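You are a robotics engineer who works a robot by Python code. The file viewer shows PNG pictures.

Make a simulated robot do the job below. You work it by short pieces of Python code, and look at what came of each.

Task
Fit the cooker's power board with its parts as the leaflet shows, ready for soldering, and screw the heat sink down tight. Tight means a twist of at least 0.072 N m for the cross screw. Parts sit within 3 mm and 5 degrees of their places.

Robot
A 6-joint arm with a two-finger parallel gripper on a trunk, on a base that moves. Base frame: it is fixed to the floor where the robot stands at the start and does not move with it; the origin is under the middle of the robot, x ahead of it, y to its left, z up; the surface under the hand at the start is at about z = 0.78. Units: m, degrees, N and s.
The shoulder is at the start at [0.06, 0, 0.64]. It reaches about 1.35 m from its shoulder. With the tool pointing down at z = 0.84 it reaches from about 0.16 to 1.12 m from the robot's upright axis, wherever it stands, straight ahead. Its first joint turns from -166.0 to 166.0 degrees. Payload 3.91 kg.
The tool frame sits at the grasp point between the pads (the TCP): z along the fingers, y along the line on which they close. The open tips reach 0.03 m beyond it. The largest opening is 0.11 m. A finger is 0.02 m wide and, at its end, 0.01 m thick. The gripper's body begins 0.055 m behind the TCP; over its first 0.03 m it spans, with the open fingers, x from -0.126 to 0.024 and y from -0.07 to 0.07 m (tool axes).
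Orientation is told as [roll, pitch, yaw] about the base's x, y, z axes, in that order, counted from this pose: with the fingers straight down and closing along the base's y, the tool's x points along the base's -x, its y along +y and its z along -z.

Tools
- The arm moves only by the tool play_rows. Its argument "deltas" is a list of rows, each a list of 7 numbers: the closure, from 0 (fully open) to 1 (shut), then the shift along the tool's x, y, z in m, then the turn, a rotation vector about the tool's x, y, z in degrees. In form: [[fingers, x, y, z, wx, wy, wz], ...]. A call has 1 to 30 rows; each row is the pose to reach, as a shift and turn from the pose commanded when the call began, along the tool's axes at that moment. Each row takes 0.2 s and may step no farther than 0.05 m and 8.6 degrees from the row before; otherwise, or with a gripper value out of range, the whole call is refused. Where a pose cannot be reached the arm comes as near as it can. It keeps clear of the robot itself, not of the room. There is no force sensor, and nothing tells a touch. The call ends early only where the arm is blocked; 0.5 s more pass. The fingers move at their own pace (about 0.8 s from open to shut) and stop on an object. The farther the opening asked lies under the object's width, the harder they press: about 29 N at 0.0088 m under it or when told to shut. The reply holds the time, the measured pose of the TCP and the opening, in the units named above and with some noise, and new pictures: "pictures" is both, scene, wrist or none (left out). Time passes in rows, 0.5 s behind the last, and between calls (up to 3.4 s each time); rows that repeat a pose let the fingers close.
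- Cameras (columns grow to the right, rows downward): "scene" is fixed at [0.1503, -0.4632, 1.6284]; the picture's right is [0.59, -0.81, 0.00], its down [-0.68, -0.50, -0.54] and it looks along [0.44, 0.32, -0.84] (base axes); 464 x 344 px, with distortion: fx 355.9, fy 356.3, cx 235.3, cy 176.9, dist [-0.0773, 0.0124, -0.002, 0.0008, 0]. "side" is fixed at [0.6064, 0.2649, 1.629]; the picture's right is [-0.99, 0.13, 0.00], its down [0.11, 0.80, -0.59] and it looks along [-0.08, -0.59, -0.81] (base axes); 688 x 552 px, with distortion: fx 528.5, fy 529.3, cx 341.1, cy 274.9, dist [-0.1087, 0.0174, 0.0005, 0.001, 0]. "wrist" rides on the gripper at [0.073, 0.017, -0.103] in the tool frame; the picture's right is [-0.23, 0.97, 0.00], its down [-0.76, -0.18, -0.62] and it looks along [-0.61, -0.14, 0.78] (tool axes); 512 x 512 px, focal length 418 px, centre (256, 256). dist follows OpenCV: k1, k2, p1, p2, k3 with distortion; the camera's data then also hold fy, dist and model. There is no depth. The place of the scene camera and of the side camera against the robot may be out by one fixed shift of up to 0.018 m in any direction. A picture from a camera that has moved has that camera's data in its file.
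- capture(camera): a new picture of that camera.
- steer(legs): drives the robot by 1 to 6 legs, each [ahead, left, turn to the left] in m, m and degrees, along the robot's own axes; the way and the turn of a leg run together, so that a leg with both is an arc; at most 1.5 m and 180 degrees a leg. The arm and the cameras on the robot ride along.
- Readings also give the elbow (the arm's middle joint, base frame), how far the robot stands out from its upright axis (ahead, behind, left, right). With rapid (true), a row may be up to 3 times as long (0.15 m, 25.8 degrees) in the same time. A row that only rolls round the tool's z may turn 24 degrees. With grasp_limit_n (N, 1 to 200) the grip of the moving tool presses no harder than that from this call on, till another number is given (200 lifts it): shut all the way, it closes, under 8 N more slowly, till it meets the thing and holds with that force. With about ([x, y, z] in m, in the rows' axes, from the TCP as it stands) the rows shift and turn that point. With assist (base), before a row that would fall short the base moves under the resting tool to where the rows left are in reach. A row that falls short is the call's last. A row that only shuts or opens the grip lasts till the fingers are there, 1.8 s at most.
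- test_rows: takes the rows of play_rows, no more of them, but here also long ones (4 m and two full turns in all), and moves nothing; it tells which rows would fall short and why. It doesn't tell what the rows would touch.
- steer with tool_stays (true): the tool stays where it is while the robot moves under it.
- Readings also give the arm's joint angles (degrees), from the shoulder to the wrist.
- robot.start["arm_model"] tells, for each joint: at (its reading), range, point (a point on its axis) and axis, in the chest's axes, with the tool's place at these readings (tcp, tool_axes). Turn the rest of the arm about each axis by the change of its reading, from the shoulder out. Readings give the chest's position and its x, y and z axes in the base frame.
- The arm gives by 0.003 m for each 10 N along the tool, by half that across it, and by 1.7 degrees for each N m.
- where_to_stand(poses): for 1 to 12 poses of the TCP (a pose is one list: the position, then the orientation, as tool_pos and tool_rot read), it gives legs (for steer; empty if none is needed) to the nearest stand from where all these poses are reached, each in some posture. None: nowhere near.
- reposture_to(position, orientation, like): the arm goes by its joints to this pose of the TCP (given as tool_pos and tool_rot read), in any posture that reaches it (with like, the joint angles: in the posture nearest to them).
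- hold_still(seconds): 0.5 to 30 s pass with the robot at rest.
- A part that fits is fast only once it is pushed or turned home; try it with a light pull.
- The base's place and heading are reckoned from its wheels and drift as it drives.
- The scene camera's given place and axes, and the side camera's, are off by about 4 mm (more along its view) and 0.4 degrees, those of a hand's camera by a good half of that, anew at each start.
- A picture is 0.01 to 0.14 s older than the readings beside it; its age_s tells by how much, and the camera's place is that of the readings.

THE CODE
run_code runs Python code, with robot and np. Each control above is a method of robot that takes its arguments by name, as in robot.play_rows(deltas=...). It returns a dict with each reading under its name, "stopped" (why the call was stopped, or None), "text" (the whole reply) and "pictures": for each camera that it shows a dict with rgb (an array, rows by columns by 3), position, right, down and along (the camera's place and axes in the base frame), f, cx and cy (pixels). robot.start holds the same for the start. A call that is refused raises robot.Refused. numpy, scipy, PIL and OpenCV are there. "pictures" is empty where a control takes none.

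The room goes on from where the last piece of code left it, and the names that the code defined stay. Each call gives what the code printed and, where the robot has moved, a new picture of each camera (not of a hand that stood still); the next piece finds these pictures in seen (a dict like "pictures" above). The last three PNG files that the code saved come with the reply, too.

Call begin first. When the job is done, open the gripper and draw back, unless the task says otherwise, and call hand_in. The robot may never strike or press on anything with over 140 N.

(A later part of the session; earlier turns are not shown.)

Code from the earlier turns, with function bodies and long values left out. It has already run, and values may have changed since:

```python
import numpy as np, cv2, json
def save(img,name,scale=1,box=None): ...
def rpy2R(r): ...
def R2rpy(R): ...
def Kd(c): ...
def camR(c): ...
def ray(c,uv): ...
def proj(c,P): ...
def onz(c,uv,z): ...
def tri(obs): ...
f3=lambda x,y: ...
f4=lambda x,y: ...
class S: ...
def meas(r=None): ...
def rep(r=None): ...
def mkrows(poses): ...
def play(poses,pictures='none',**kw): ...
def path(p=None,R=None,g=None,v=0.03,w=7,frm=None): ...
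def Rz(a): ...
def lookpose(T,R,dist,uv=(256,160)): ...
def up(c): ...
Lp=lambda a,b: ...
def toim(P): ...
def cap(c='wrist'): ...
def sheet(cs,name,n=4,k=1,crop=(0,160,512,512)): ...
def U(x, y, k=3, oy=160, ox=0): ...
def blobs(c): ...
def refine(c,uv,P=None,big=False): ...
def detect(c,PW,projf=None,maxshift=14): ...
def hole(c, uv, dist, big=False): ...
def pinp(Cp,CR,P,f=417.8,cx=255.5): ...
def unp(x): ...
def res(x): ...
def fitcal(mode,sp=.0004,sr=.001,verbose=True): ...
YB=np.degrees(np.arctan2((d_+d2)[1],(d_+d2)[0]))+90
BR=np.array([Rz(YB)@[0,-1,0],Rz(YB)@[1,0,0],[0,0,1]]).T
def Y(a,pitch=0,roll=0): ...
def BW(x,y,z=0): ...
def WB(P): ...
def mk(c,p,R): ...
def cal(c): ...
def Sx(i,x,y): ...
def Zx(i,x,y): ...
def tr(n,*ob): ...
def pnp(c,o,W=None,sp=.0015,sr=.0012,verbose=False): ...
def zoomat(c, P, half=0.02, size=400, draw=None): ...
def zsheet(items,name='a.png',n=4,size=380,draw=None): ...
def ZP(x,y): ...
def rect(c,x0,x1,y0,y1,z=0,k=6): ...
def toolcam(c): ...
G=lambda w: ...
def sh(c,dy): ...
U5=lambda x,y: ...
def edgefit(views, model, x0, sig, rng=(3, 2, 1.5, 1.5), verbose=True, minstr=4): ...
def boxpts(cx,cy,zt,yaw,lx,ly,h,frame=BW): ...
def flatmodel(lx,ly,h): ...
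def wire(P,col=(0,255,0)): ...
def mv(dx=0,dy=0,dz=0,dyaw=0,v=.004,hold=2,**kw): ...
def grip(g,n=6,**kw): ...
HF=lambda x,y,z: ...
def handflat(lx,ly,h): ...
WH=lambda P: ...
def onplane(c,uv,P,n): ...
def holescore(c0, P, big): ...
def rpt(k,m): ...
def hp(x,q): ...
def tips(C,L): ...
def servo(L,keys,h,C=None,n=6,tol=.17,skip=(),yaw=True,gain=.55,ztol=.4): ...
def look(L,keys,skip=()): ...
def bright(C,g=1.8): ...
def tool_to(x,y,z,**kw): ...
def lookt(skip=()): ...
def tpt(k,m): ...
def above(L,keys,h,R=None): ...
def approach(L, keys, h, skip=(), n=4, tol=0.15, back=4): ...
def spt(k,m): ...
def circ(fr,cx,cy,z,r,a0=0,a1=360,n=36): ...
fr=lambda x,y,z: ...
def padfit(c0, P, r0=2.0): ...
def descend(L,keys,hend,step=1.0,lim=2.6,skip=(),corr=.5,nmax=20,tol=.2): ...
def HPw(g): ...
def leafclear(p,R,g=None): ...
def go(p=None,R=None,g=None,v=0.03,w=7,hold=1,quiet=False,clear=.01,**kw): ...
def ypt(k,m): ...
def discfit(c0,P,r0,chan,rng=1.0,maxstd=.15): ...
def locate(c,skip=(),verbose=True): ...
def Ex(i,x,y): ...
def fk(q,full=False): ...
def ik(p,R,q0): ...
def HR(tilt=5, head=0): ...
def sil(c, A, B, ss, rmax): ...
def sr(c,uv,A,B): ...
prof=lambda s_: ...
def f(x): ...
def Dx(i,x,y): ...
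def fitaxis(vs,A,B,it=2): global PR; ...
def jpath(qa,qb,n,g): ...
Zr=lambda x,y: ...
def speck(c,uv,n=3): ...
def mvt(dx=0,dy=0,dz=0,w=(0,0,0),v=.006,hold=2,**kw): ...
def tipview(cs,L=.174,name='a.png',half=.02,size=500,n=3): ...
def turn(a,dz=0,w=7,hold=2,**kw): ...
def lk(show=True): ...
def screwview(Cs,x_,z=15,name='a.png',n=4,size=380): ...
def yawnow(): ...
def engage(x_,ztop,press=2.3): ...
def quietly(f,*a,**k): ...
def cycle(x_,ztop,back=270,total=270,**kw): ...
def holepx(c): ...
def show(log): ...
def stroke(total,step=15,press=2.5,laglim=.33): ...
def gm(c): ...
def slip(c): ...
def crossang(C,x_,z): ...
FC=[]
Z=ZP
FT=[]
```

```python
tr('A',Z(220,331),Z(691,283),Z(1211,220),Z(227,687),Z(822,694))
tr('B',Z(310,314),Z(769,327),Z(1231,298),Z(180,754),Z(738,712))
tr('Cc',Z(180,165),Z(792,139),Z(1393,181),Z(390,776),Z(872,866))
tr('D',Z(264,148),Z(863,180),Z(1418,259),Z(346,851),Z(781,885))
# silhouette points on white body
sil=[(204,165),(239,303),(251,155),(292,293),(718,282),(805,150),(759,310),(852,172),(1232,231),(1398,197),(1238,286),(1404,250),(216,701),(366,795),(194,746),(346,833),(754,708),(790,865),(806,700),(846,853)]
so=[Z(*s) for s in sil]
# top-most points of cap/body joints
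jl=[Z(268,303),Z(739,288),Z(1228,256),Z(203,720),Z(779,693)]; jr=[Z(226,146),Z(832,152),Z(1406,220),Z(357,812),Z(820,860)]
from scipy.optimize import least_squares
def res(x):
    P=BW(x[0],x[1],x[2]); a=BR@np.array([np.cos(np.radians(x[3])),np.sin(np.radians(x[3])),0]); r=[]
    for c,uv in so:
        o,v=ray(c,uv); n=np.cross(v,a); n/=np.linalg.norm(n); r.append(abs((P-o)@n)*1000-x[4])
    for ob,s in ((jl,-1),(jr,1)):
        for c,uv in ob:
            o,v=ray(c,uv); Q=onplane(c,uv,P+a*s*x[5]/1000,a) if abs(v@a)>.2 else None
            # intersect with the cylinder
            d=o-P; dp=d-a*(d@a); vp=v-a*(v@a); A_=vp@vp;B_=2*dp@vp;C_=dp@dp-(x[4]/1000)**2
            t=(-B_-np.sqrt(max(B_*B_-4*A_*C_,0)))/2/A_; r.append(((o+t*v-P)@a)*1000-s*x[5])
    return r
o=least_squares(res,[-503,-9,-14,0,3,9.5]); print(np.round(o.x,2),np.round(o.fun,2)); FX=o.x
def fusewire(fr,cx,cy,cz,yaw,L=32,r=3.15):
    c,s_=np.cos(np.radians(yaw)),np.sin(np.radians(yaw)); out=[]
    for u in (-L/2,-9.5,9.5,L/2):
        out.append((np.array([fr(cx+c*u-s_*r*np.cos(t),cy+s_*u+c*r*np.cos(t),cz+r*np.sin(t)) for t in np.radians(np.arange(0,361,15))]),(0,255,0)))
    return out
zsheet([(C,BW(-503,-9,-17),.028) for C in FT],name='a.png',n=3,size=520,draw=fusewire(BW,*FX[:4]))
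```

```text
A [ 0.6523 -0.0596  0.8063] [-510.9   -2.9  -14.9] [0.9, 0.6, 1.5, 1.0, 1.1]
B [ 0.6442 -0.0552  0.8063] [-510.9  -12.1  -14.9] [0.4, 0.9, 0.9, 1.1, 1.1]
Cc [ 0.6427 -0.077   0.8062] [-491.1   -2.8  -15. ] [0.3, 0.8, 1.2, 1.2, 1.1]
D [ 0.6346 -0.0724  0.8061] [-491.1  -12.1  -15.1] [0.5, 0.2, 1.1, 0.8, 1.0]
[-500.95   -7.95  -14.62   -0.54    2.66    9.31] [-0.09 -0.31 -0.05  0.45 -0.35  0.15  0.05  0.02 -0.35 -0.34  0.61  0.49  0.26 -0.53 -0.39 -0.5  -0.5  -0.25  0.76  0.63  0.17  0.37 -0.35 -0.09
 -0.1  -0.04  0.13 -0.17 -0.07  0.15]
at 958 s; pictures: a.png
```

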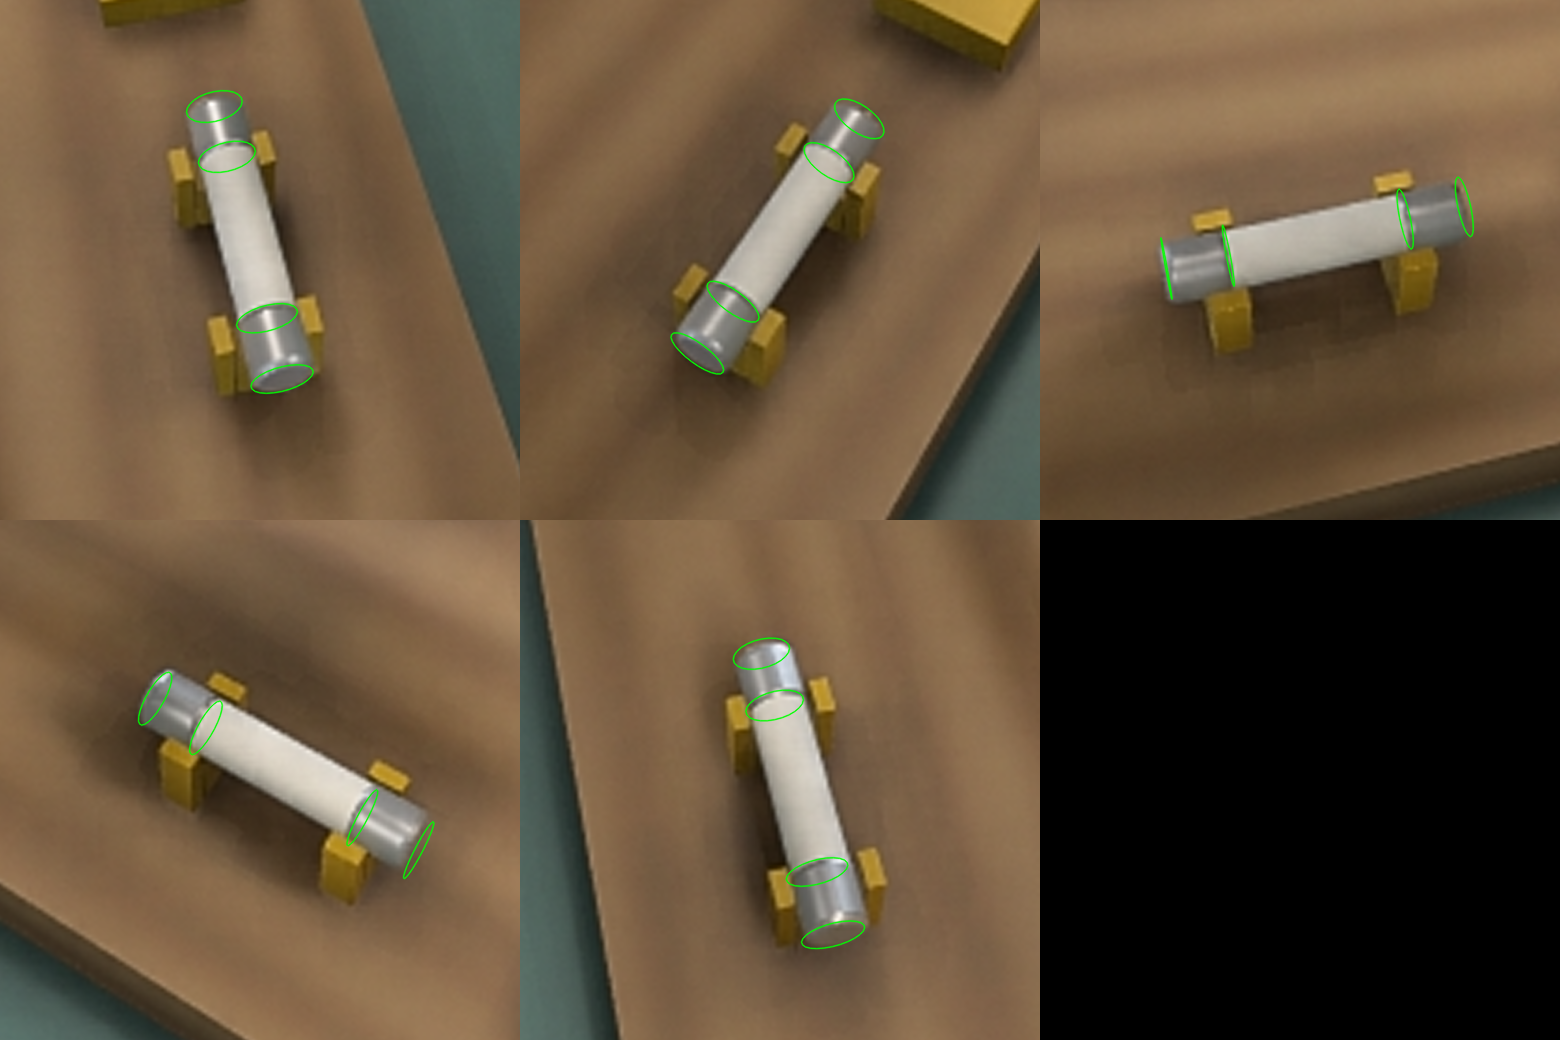

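```python
print(WB(onz(*Z(103,28),BW(0,0,-25)[2])),WB(onz(*Z(1005,68),BW(0,0,-25)[2])))
go(BW(-500.7,-7.7,35),Y(YB-.3),g=G(.040),v=.015,w=6,hold=2)
go(BW(-500.7,-7.7,20),v=.005,hold=2)
c=cap(); C=cal(c); print(WB(C['p']))
zsheet([(C,BW(-501,-8,-12),.035)],name='a.png',n=1,size=800,draw=fusewire(BW,*FX[:4]))
```

```text
[-464.5999    1.5239  -25.    ] [-463.7251  -16.9599  -25.    ]
t 961.9 pos [ 0.6421 -0.0657  0.8564] rot [-0.1, 0.0, -29.7] w 0.0395 err_mm [-1.   0.5  0.2] err_deg [-0.1  0.  -0.2] stop None
t 963.3 pos [ 0.6429 -0.0653  0.8416] rot [-0.1, 0.0, -29.6] w 0.0395 err_mm [-0.2  0.9  0.4] err_deg [-0.1  0.  -0.1] stop None
[-501.0533   -8.0242   20.2   ]
at 963 s; pictures: scene, wrist, side, a.png
```

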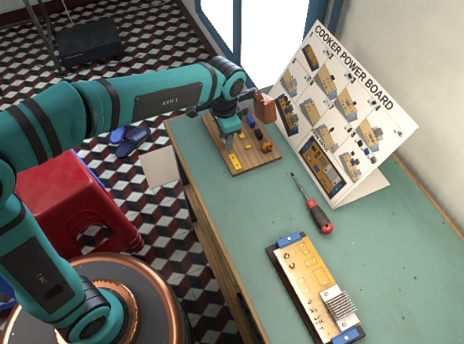

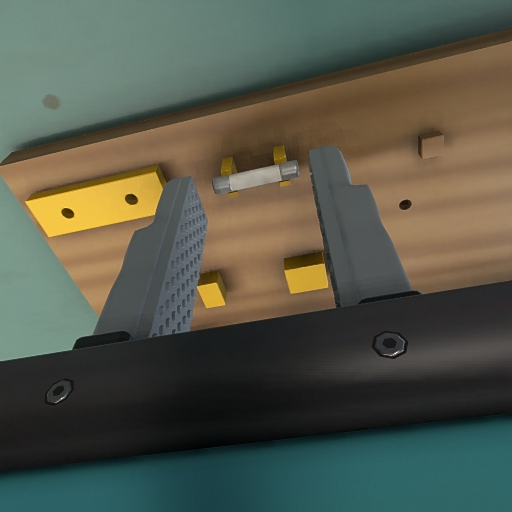

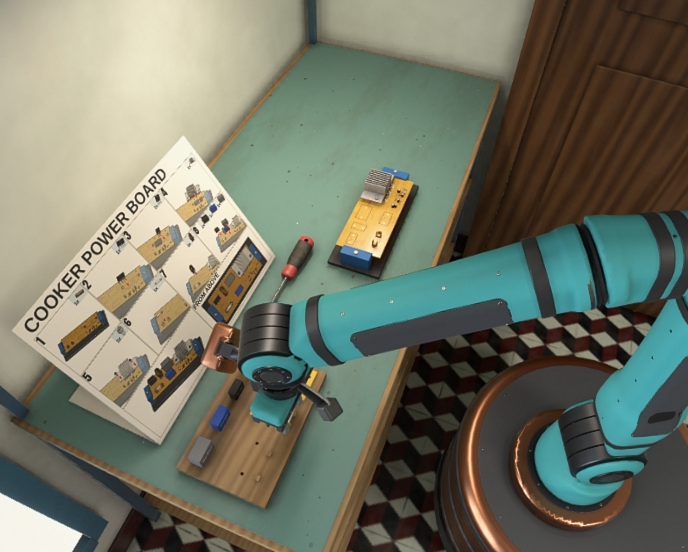

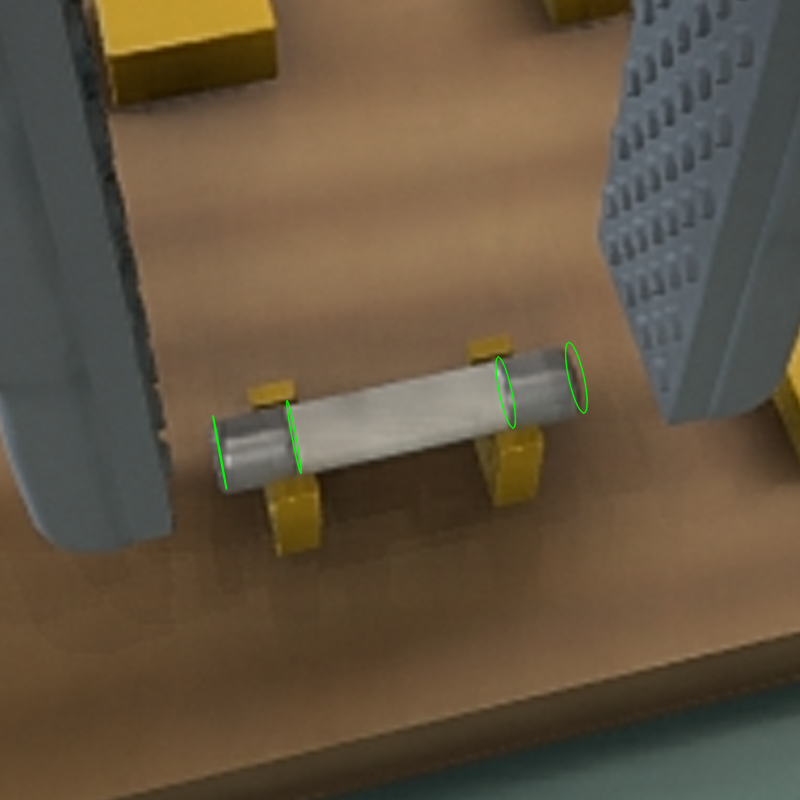

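```python
go(BW(-501.0,-7.7,14),v=.003,hold=2,quiet=True)
go(BW(-501.0,-7.7,11.2),v=.002,hold=3)
c0=cap(); C0=cal(c0); print(WB(C0['p']),WB(c0['tp']))
grip(G(.022),7,grasp_limit_n=10)
c1=cap(); C1=cal(c1); print(WB(C1['p']),WB(c1['tp']))
zsheet([(C,BW(-501,-8,-12),.03) for C in (C0,C1)],name='a.png',n=2,size=700,draw=fusewire(BW,*FX[:4]))
```

```text
t 965.5 pos [ 0.6428 -0.0649  0.8327] rot [-0.1, 0.0, -29.6] w 0.0395 err_mm [-0.5  1.1  0.3] err_deg [-0.1  0.  -0.1] stop None
[-501.3534   -8.1656   11.35  ] [-501.7068   -8.6311   11.5   ]
t 967.7 pos [ 0.6432 -0.0653  0.8322] rot [-0.2, 0.1, -29.6] w 0.0315 err_mm [-0.1  0.7 -0.2] err_deg [-0.1  0.2 -0.1] stop None
[-501.2766   -7.8933   11.1   ] [-501.5532   -8.0867   11.    ]
at 968 s; pictures: scene, wrist, side, a.png
```

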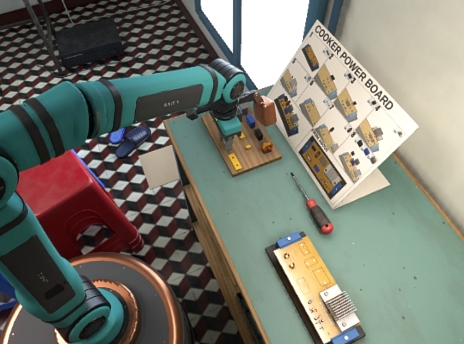

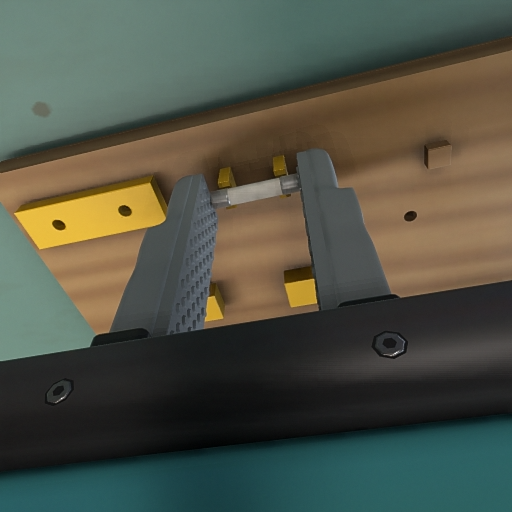

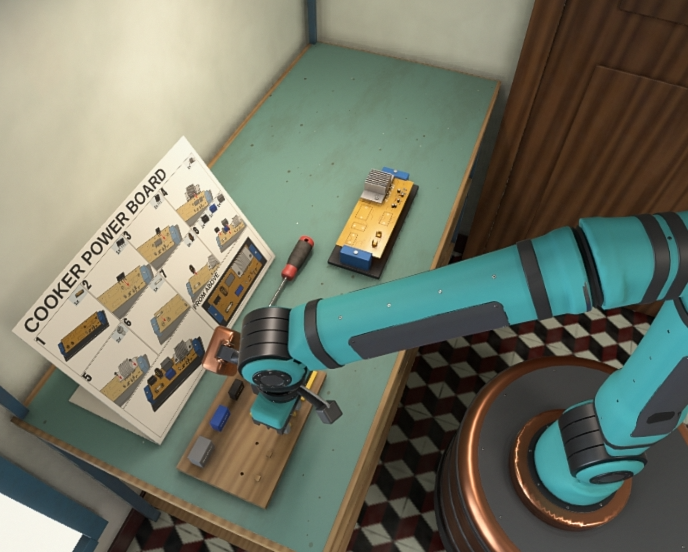

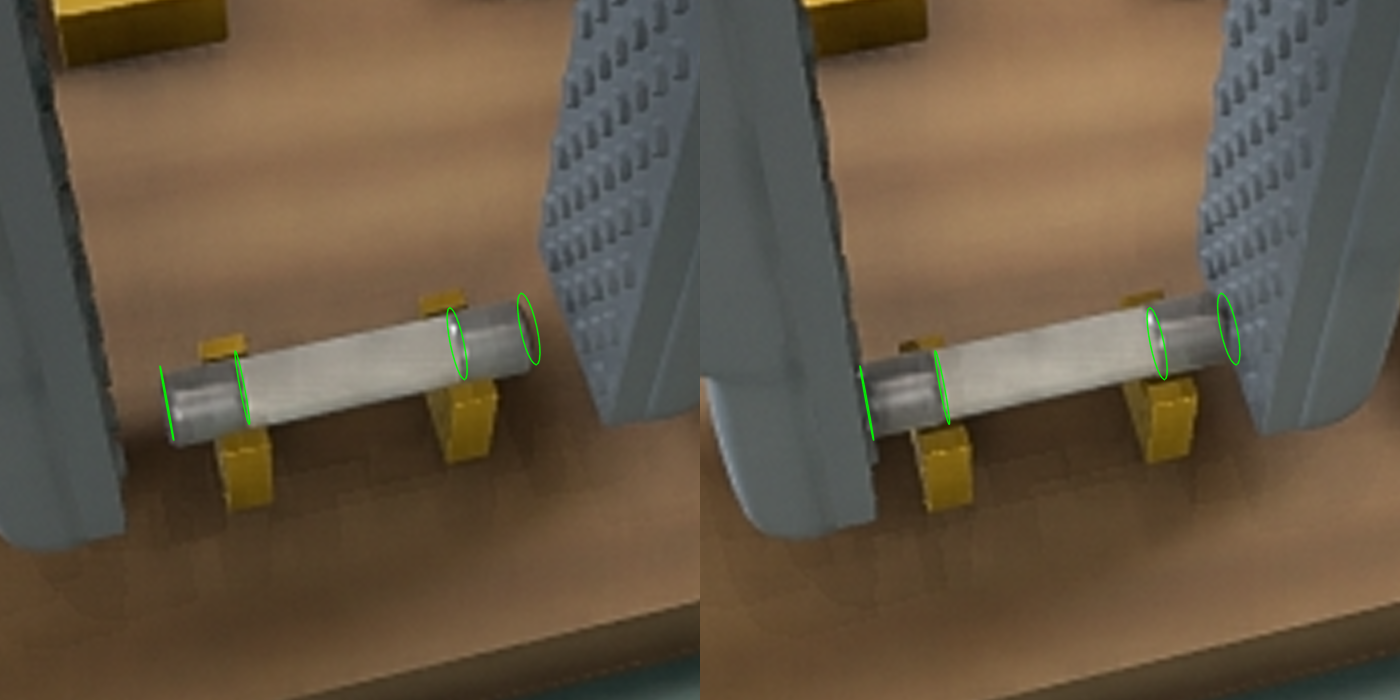

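```python
mv(0,0,14,v=.003); mv(0,0,60,v=.015)
c2=cap()
FH=WH(C1['R'].T@(BW(FX[0]-.2,FX[1],FX[2])-C1['p'])); print(FH)
zsheet([(toolcam(c),HF(*FH),.025) for c in (c1,c2)],name='a.png',n=2,size=750,draw=fusewire(HF,*FH,0))
```

```text
t 969.2 pos [ 0.6428 -0.0658  0.8478] rot [-0.2, 0.1, -29.6] w 0.0315 err_mm [-0.5  0.2  1.4] err_deg [-0.1  0.2 -0.1] stop None
t 970.5 pos [ 0.6432 -0.0662  0.9066] rot [-0.2, 0.1, -29.6] w 0.0315 err_mm [-0.1 -0.2  0.2] err_deg [-0.1  0.2 -0.1] stop None
[  0.0685  -0.0267 -25.7207]
at 971 s; pictures: scene, wrist, side, a.png
```

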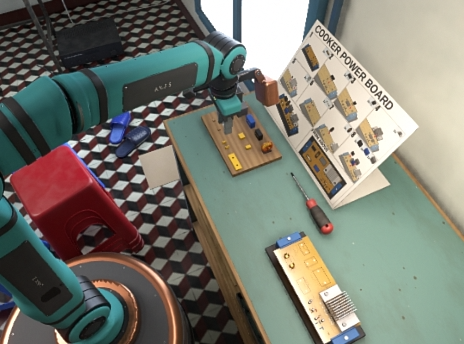

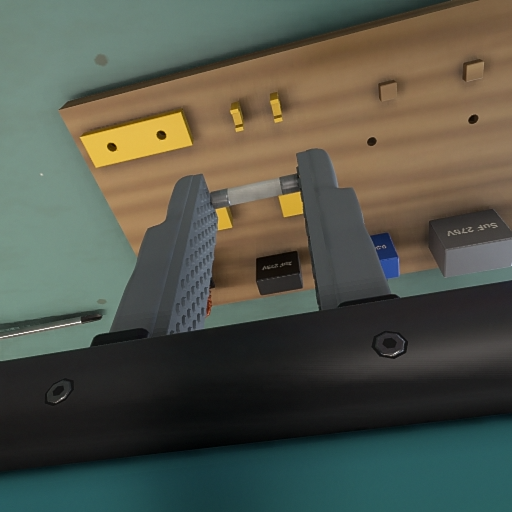

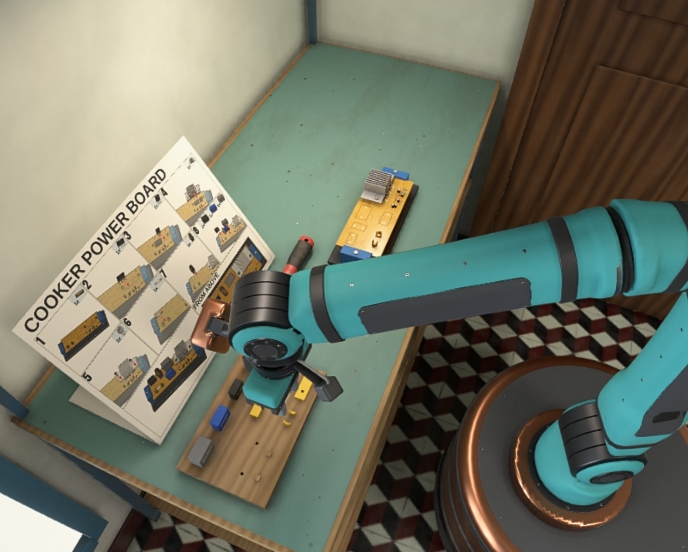

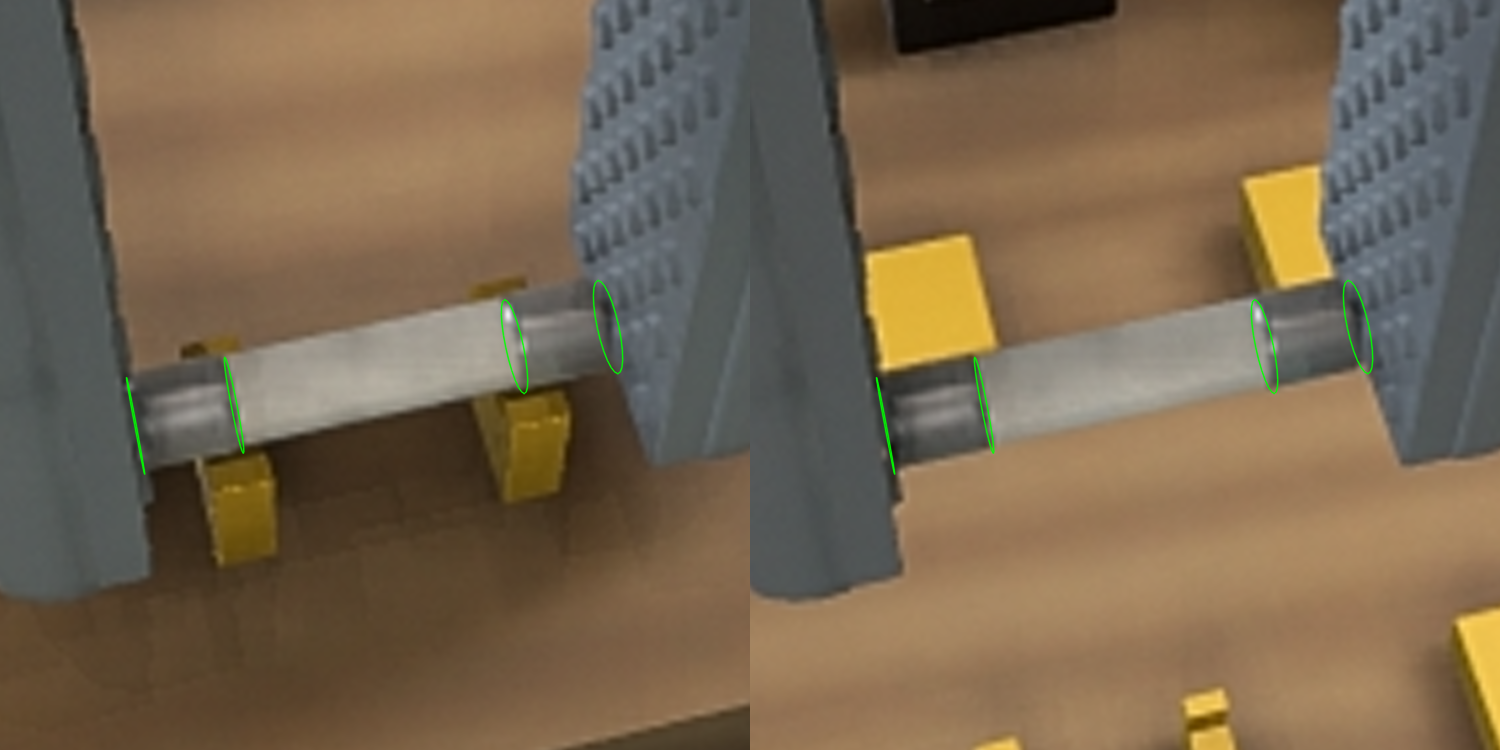

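```python
LF=np.array([HF(-12.1,0.1,-25.6),HF(11.9,0.1,-25.6)]); KF=[(-124.4,-17,8.2),(-100.4,-17,8.2)]
go(BW(-480,-17,100),Y(YB),v=.02,quiet=True)
go(BW(-112.4,-17,100),v=.03,quiet=True)
go(above(LF,KF,22),v=.012,quiet=True)
go(above(LF,KF,9),v=.005,hold=2,quiet=True)
C=servo(LF,KF,8.5,n=8,tol=.22,gain=.7,ztol=.6)
t=tips(C,LF).mean(0)
zsheet([(C,BW(-112.4,-17,10),.03)],name='a.png',n=1,size=800,draw=fusewire(BW,*t,0))
```

```text
tip error [0.39 0.27 0.52] yaw 0.15 | n 7 rms 0.06 act-cmd [0.4  0.3  0.02]
  tip error [-0.06 -0.33  0.23] yaw 0.18 | n 8 rms 0.10 act-cmd [ 0.22 -0.11  0.1 ]
  tip error [-0.05 -0.34  0.22] yaw 0.19 | n 8 rms 0.09 act-cmd [ 0.18 -0.38  0.25]
  tip error [-0.16 -0.06 -0.15] yaw 0.18 | n 8 rms 0.10 act-cmd [ 0.03 -0.3   0.03]
at 980 s; pictures: scene, wrist, side, a.png
```

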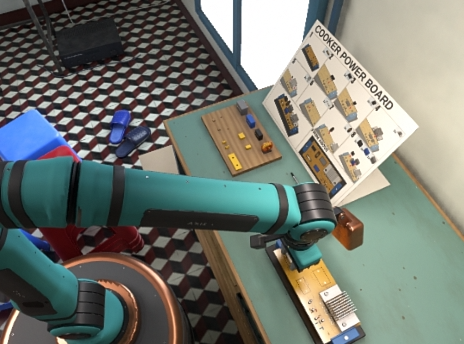

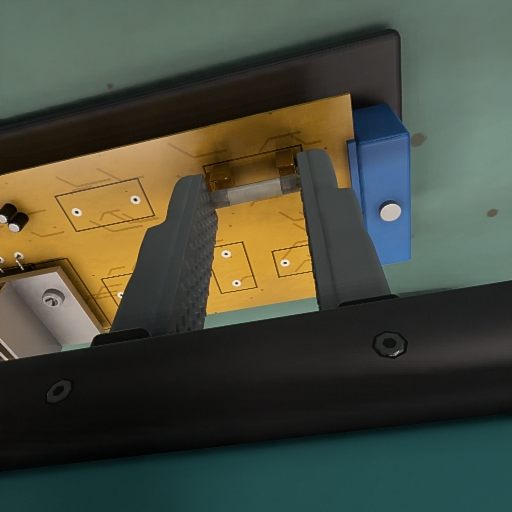

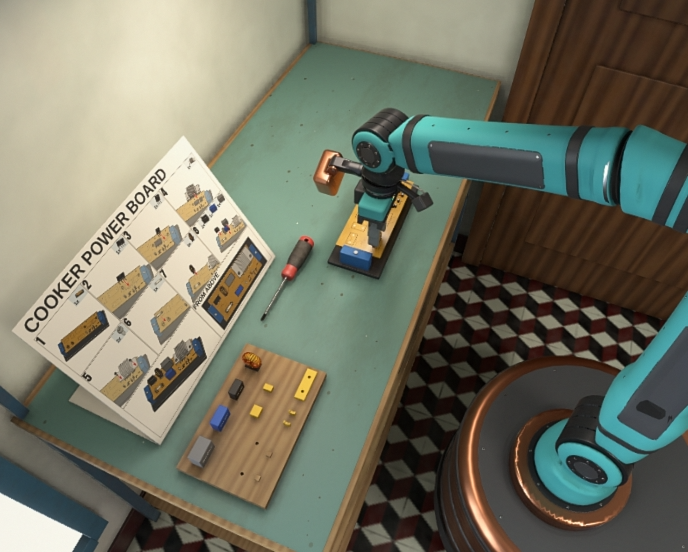

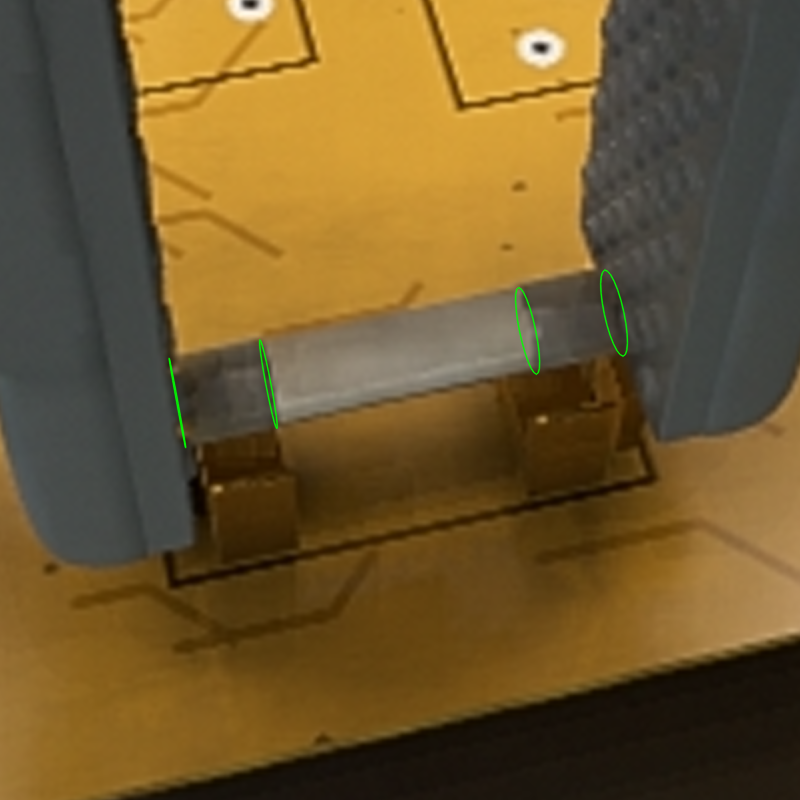

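```python
Cs=descend(LF,KF,4.6,step=.8,lim=1.8)
zsheet([(C,BW(-112.4,-17,10),.025) for C in Cs[-2:]],name='a.png',n=2,size=750)
```

```text
tips at [-0.33  0.21  7.95] | n 9 rms 0.06 act-cmd [-0.14 -0.02  0.43] w 0.0315
  tips at [-0.3   0.2   7.96] | n 8 rms 0.07 act-cmd [-0.27  0.07  1.24] w 0.0315
  tips at [0.47 0.01 6.35] | n 8 rms 0.07 act-cmd [ 0.35 -0.12  0.43] w 0.0315
  tips at [-0.07 -0.52  5.65] | n 8 rms 0.06 act-cmd [ 0.03 -0.66  0.53] w 0.0315
  tips at [0.2  0.51 5.18] | n 8 rms 0.06 act-cmd [0.31 0.13 0.86] w 0.0314
  tips at [0.09 0.39 4.89] | n 8 rms 0.08 act-cmd [0.18 0.27 1.37] w 0.0313
  tips at [0.03 0.3  4.94] | n 7 rms 0.07 act-cmd [0.15 0.29 2.22] w 0.0313
at 985 s; pictures: scene, wrist, side, a.png
```

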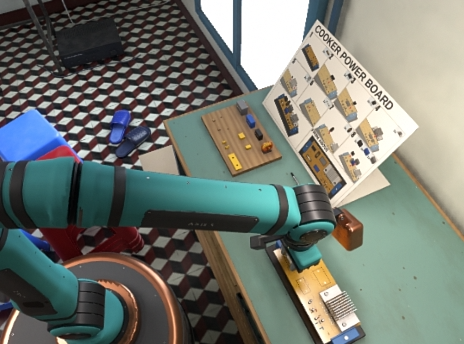

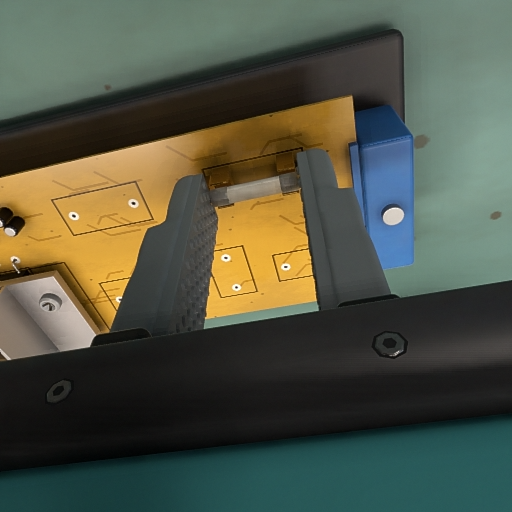

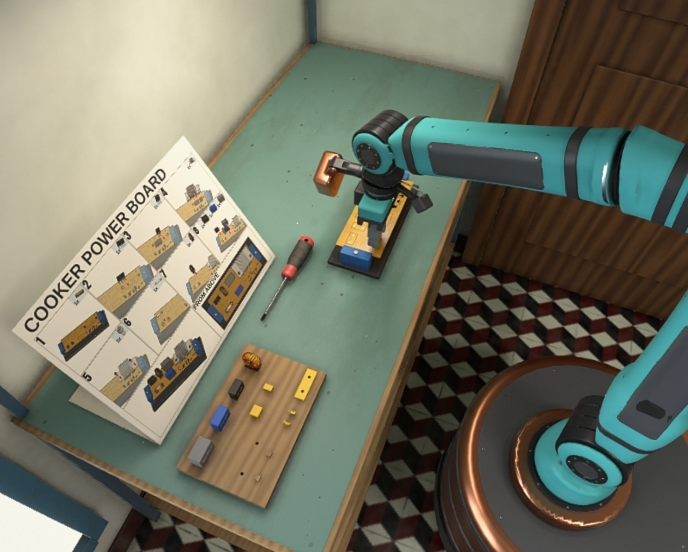

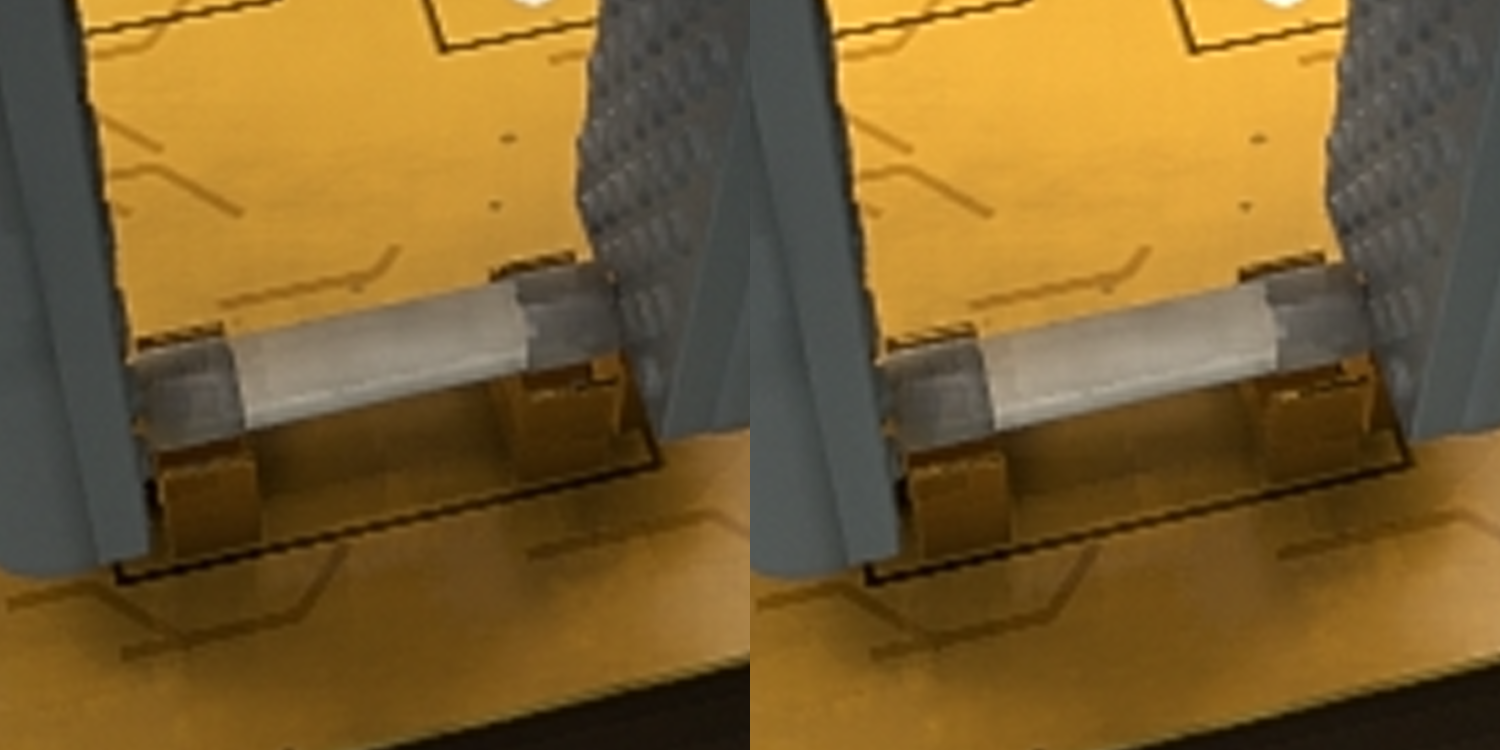

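```python
mv(0,-.2,1.6,quiet=True); C=look(LF,KF)
grip(G(.036),5); Ca=lookt()
mv(0,0,12,v=.004); grip(G(.05),3); Cb=lookt()
zsheet([(C,BW(-112.4,-17,10),.025) for C in (Ca,Cb)],name='a.png',n=2,size=750,draw=fusewire(BW,-112.4,-17,8.2,0))
```

```text
tips at [-0.03  0.35  4.95] | n 7 rms 0.08 act-cmd [0.09 0.61 0.63] w 0.0313
t 986.7 pos [ 0.4451 -0.4002  0.8598] rot [0.0, 0.1, -29.2] w 0.0365 err_mm [0.1 0.1 0.5] err_deg [0.  0.1 0. ] stop None
  tool [-112.9   -17.25   38.73] | n 7 rms 0.08 act-cmd [-0.49  0.07  0.61] w 0.0365
t 987.8 pos [ 0.4462 -0.3993  0.871 ] rot [0.0, 0.3, -29.1] w 0.0365 err_mm [ 1.2  1.  -0.3] err_deg [0.1 0.3 0.1] stop None
t 988.8 pos [ 0.4458 -0.4007  0.8717] rot [0.0, 0.3, -29.1] w 0.0504 err_mm [ 0.8 -0.4  0.4] err_deg [0.1 0.3 0.1] stop None
  tool [-112.9   -17.24   50.53] | n 10 rms 0.07 act-cmd [-0.49  0.08  0.41] w 0.0504
at 989 s; pictures: scene, wrist, side, a.png
```

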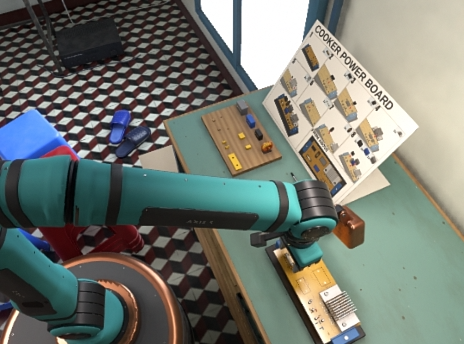

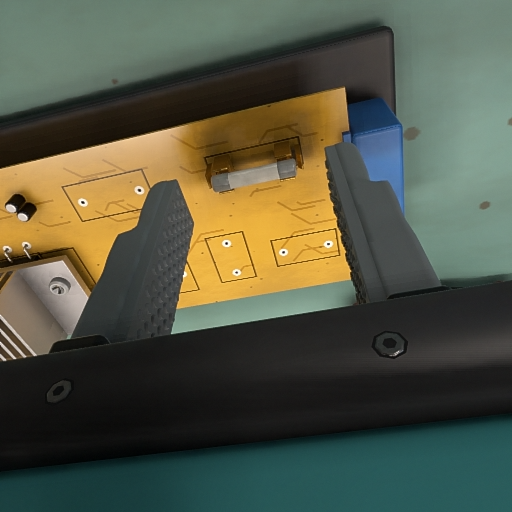

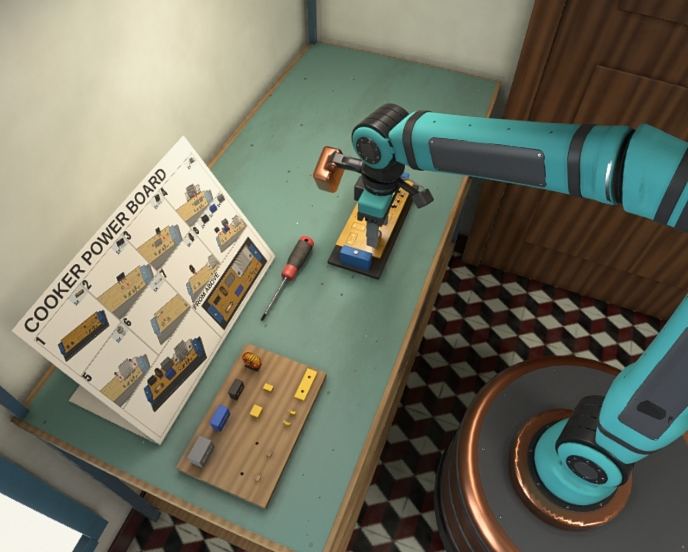

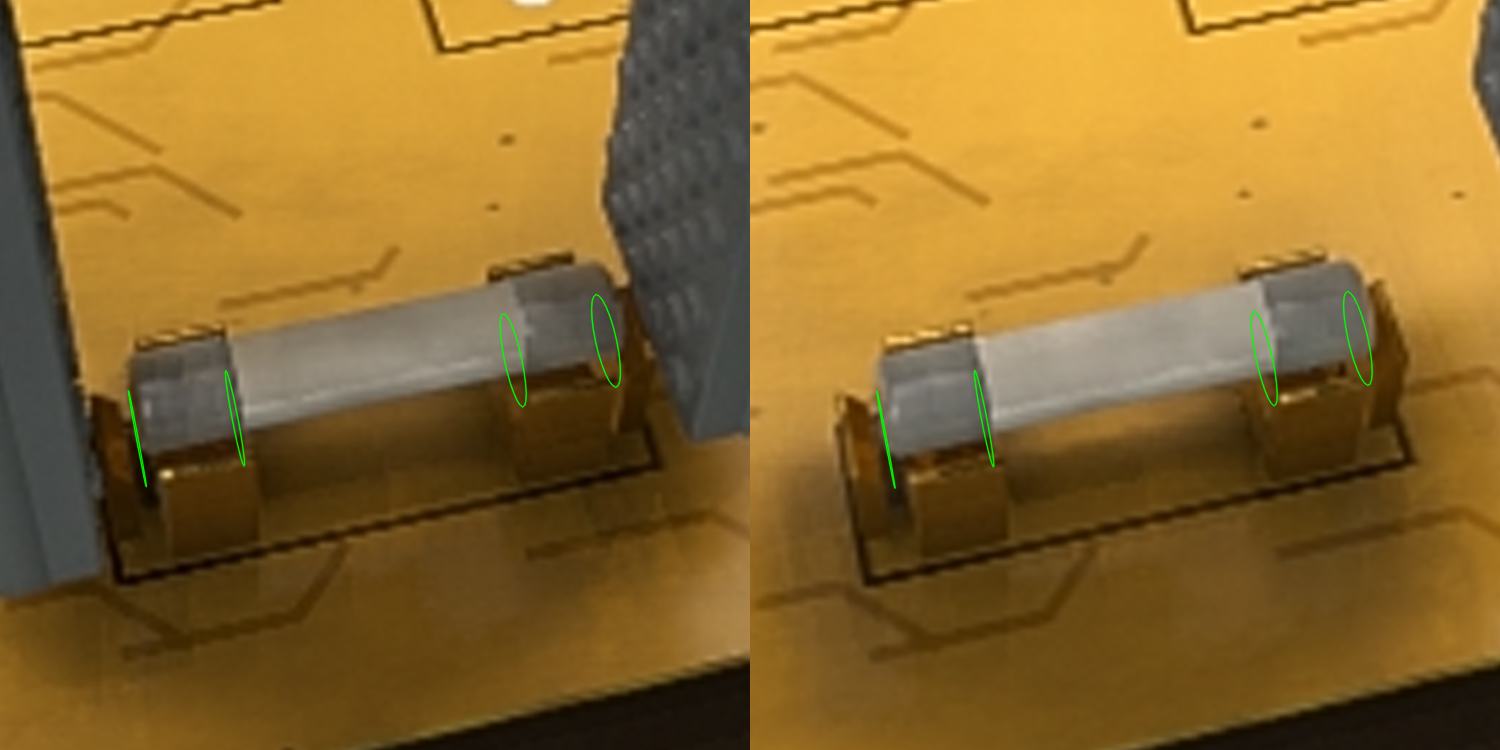

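```python
go(BW(-98.7,-17,51),g=G(.02),v=.004,hold=4,quiet=True)
LP=np.array([HF(-13.7,0,-28.5)]); KP=[(-112.4,-17,11.3)]
C=servo(LP,KP,6.5,n=4,tol=.35,gain=.7,ztol=.8)
Cs=descend(LP,KP,-2,step=.9,lim=4.2,tol=.5)
zsheet([(C,BW(-112.4,-17,10),.025) for C in Cs[-2:]],name='a.png',n=2,size=750,draw=fusewire(BW,-112.4,-17,8.2,0))
```

```text
tip error [ 0.28 -0.13  4.89] yaw 0 | n 9 rms 0.07 act-cmd [ 0.28 -0.03  0.19]
  tip error [-0.26 -0.3   0.29] yaw 0 | n 10 rms 0.09 act-cmd [-0.08 -0.28  0.48]
  tips at [-0.72 -0.95  5.42] | n 8 rms 0.05 act-cmd [-0.52 -0.92  0.  ] w 0.0204
  tips at [-0.43  0.18  5.04] | n 9 rms 0.07 act-cmd [-0.59 -0.26  0.52] w 0.0204
  tips at [0.29 0.11 4.26] | n 11 rms 0.07 act-cmd [ 0.13 -0.35  0.64] w 0.0204
  tips at [0.24 0.22 3.77] | n 8 rms 0.09 act-cmd [ 0.1  -0.23  1.04] w 0.0207
  tips at [ 0.06 -0.02  3.42] | n 10 rms 0.08 act-cmd [-0.11 -0.51  1.61] w 0.0204
  tips at [0.02 0.17 2.79] | n 10 rms 0.06 act-cmd [-0.14 -0.29  1.87] w 0.0202
  tips at [-0.13 -0.03  2.4 ] | n 11 rms 0.07 act-cmd [-0.3  -0.52  2.39] w 0.0202
  tips at [-0.15  0.23  1.08] | n 10 rms 0.10 act-cmd [-0.29 -0.25  1.95] w 0.0206
  tips at [-0.13  0.23  0.98] | n 9 rms 0.08 act-cmd [-0.26 -0.25  2.75] w 0.0206
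  tips at [-0.16  0.45 -0.23] | n 9 rms 0.06 act-cmd [-0.29  0.    2.44] w 0.0206
  tips at [-0.11  0.4  -0.27] | n 9 rms 0.09 act-cmd [-0.22 -0.13  3.28] w 0.0209
  tips at [-0.11  0.4  -0.28] | n 9 rms 0.10 act-cmd [-0.18 -0.17  4.16] w 0.0209
  tips at [-0.17  0.48 -0.78] | n 10 rms 0.08 act-cmd [-0.27 -0.01  4.57] w 0.0204
at 1001 s; pictures: scene, wrist, side, a.png
```

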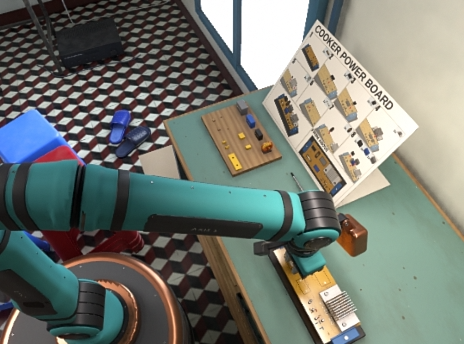

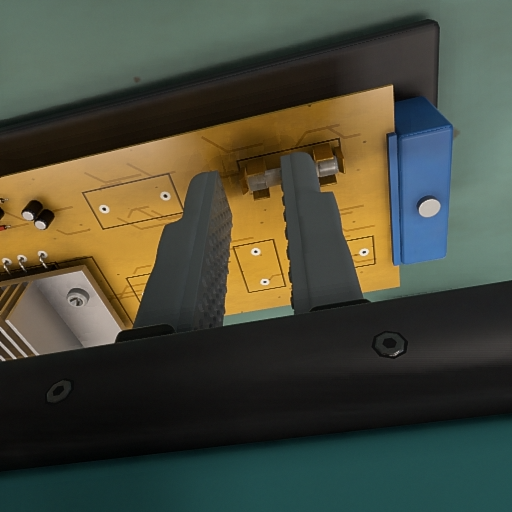

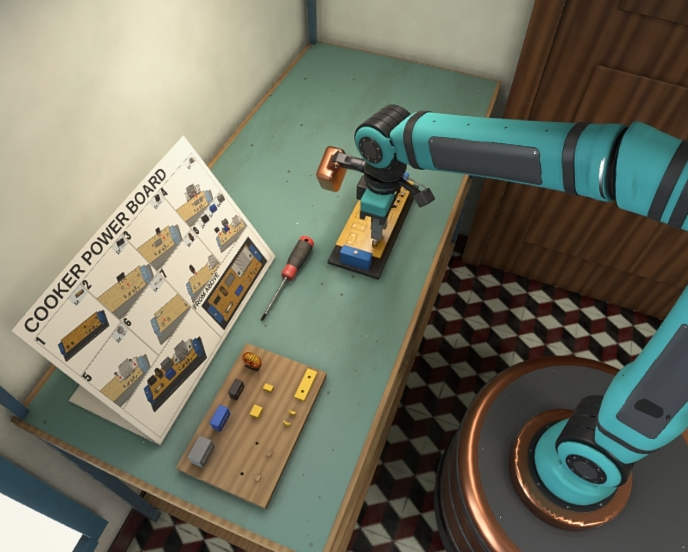

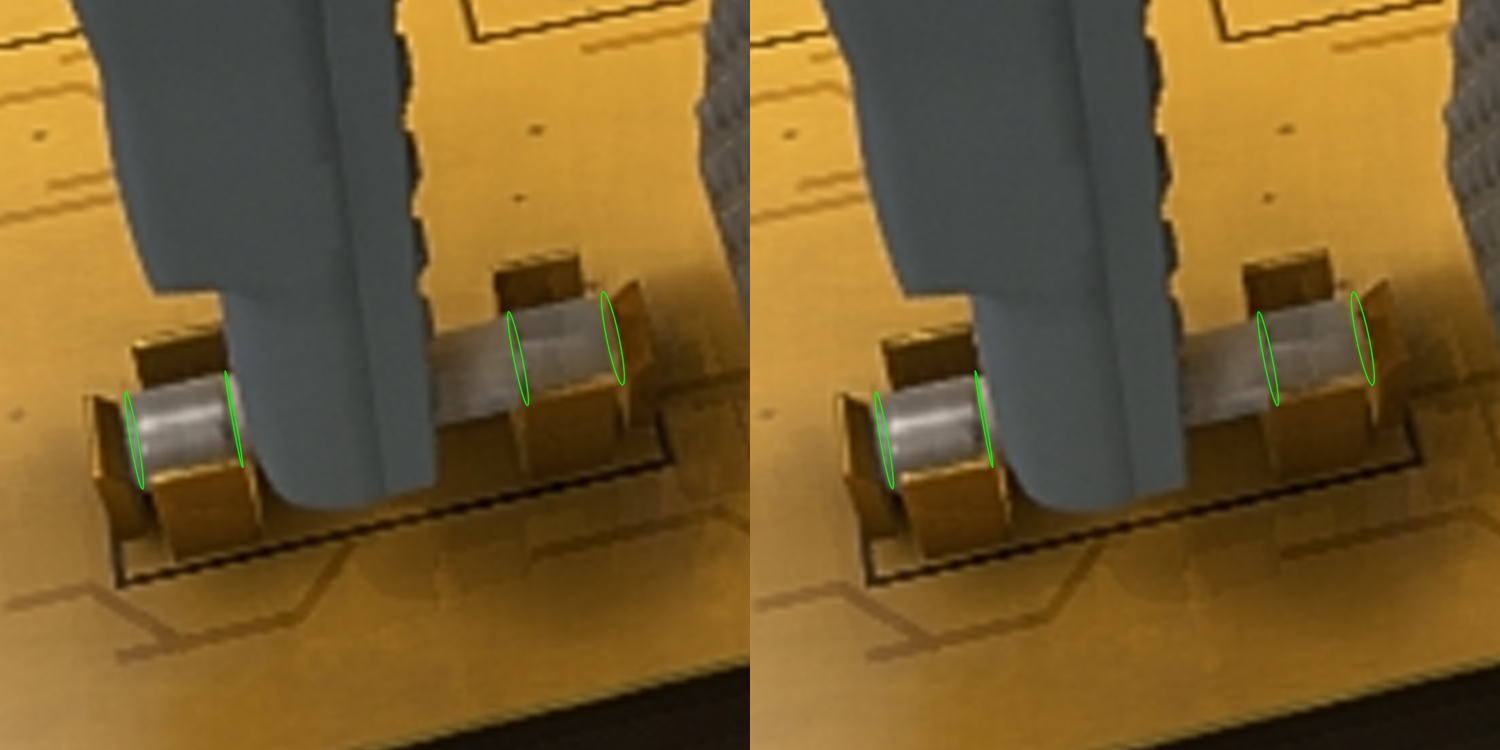

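```python
Cs=descend(LP,KP,-2.5,step=.9,lim=5.9,tol=.8,nmax=3)
mv(0,0,18,v=.004)
FD=[]
grip(G(.07),3)
for a in (0,-45,-90):
    go(BW(-112.5,-17,52),Y(YB+a),v=.012,w=6,hold=2,quiet=True)
    FD.append(lookt())
zsheet([(C,BW(-112.5,-17,5),.025) for C in FD],name='a.png',n=3,size=520,draw=fusewire(BW,-112.4,-17,8.0,0))
```

```text
tips at [-0.17  0.41 -0.56] | n 10 rms 0.10 act-cmd [-0.23 -0.16  5.67] w 0.0205
  tips at [-0.09  0.36 -0.51] | n 9 rms 0.10 act-cmd [-0.07 -0.23  6.58] w 0.0205
t 1003.9 pos [ 0.439  -0.4129  0.8723] rot [-0.1, 0.3, -29.1] w 0.0204 err_mm [-0.  -0.   0.5] err_deg [0.1 0.3 0.1] stop None
t 1005.1 pos [ 0.4394 -0.4127  0.8726] rot [-0.1, 0.3, -29.1] w 0.0694 err_mm [0.4 0.2 0.8] err_deg [0.1 0.3 0.1] stop None
  tool [-111.58  -16.64   51.77] | n 8 rms 0.07 act-cmd [ 0.92  0.36 -0.23] w 0.0694
  tool [-112.92  -16.65   52.55] | n 9 rms 0.06 act-cmd [-0.42  0.35  0.55] w 0.0694
  tool [-113.32  -16.88   51.9 ] | n 5 rms 0.07 act-cmd [-0.82  0.12 -0.1 ] w 0.0694
at 1010 s; pictures: scene, wrist, side, a.png
```

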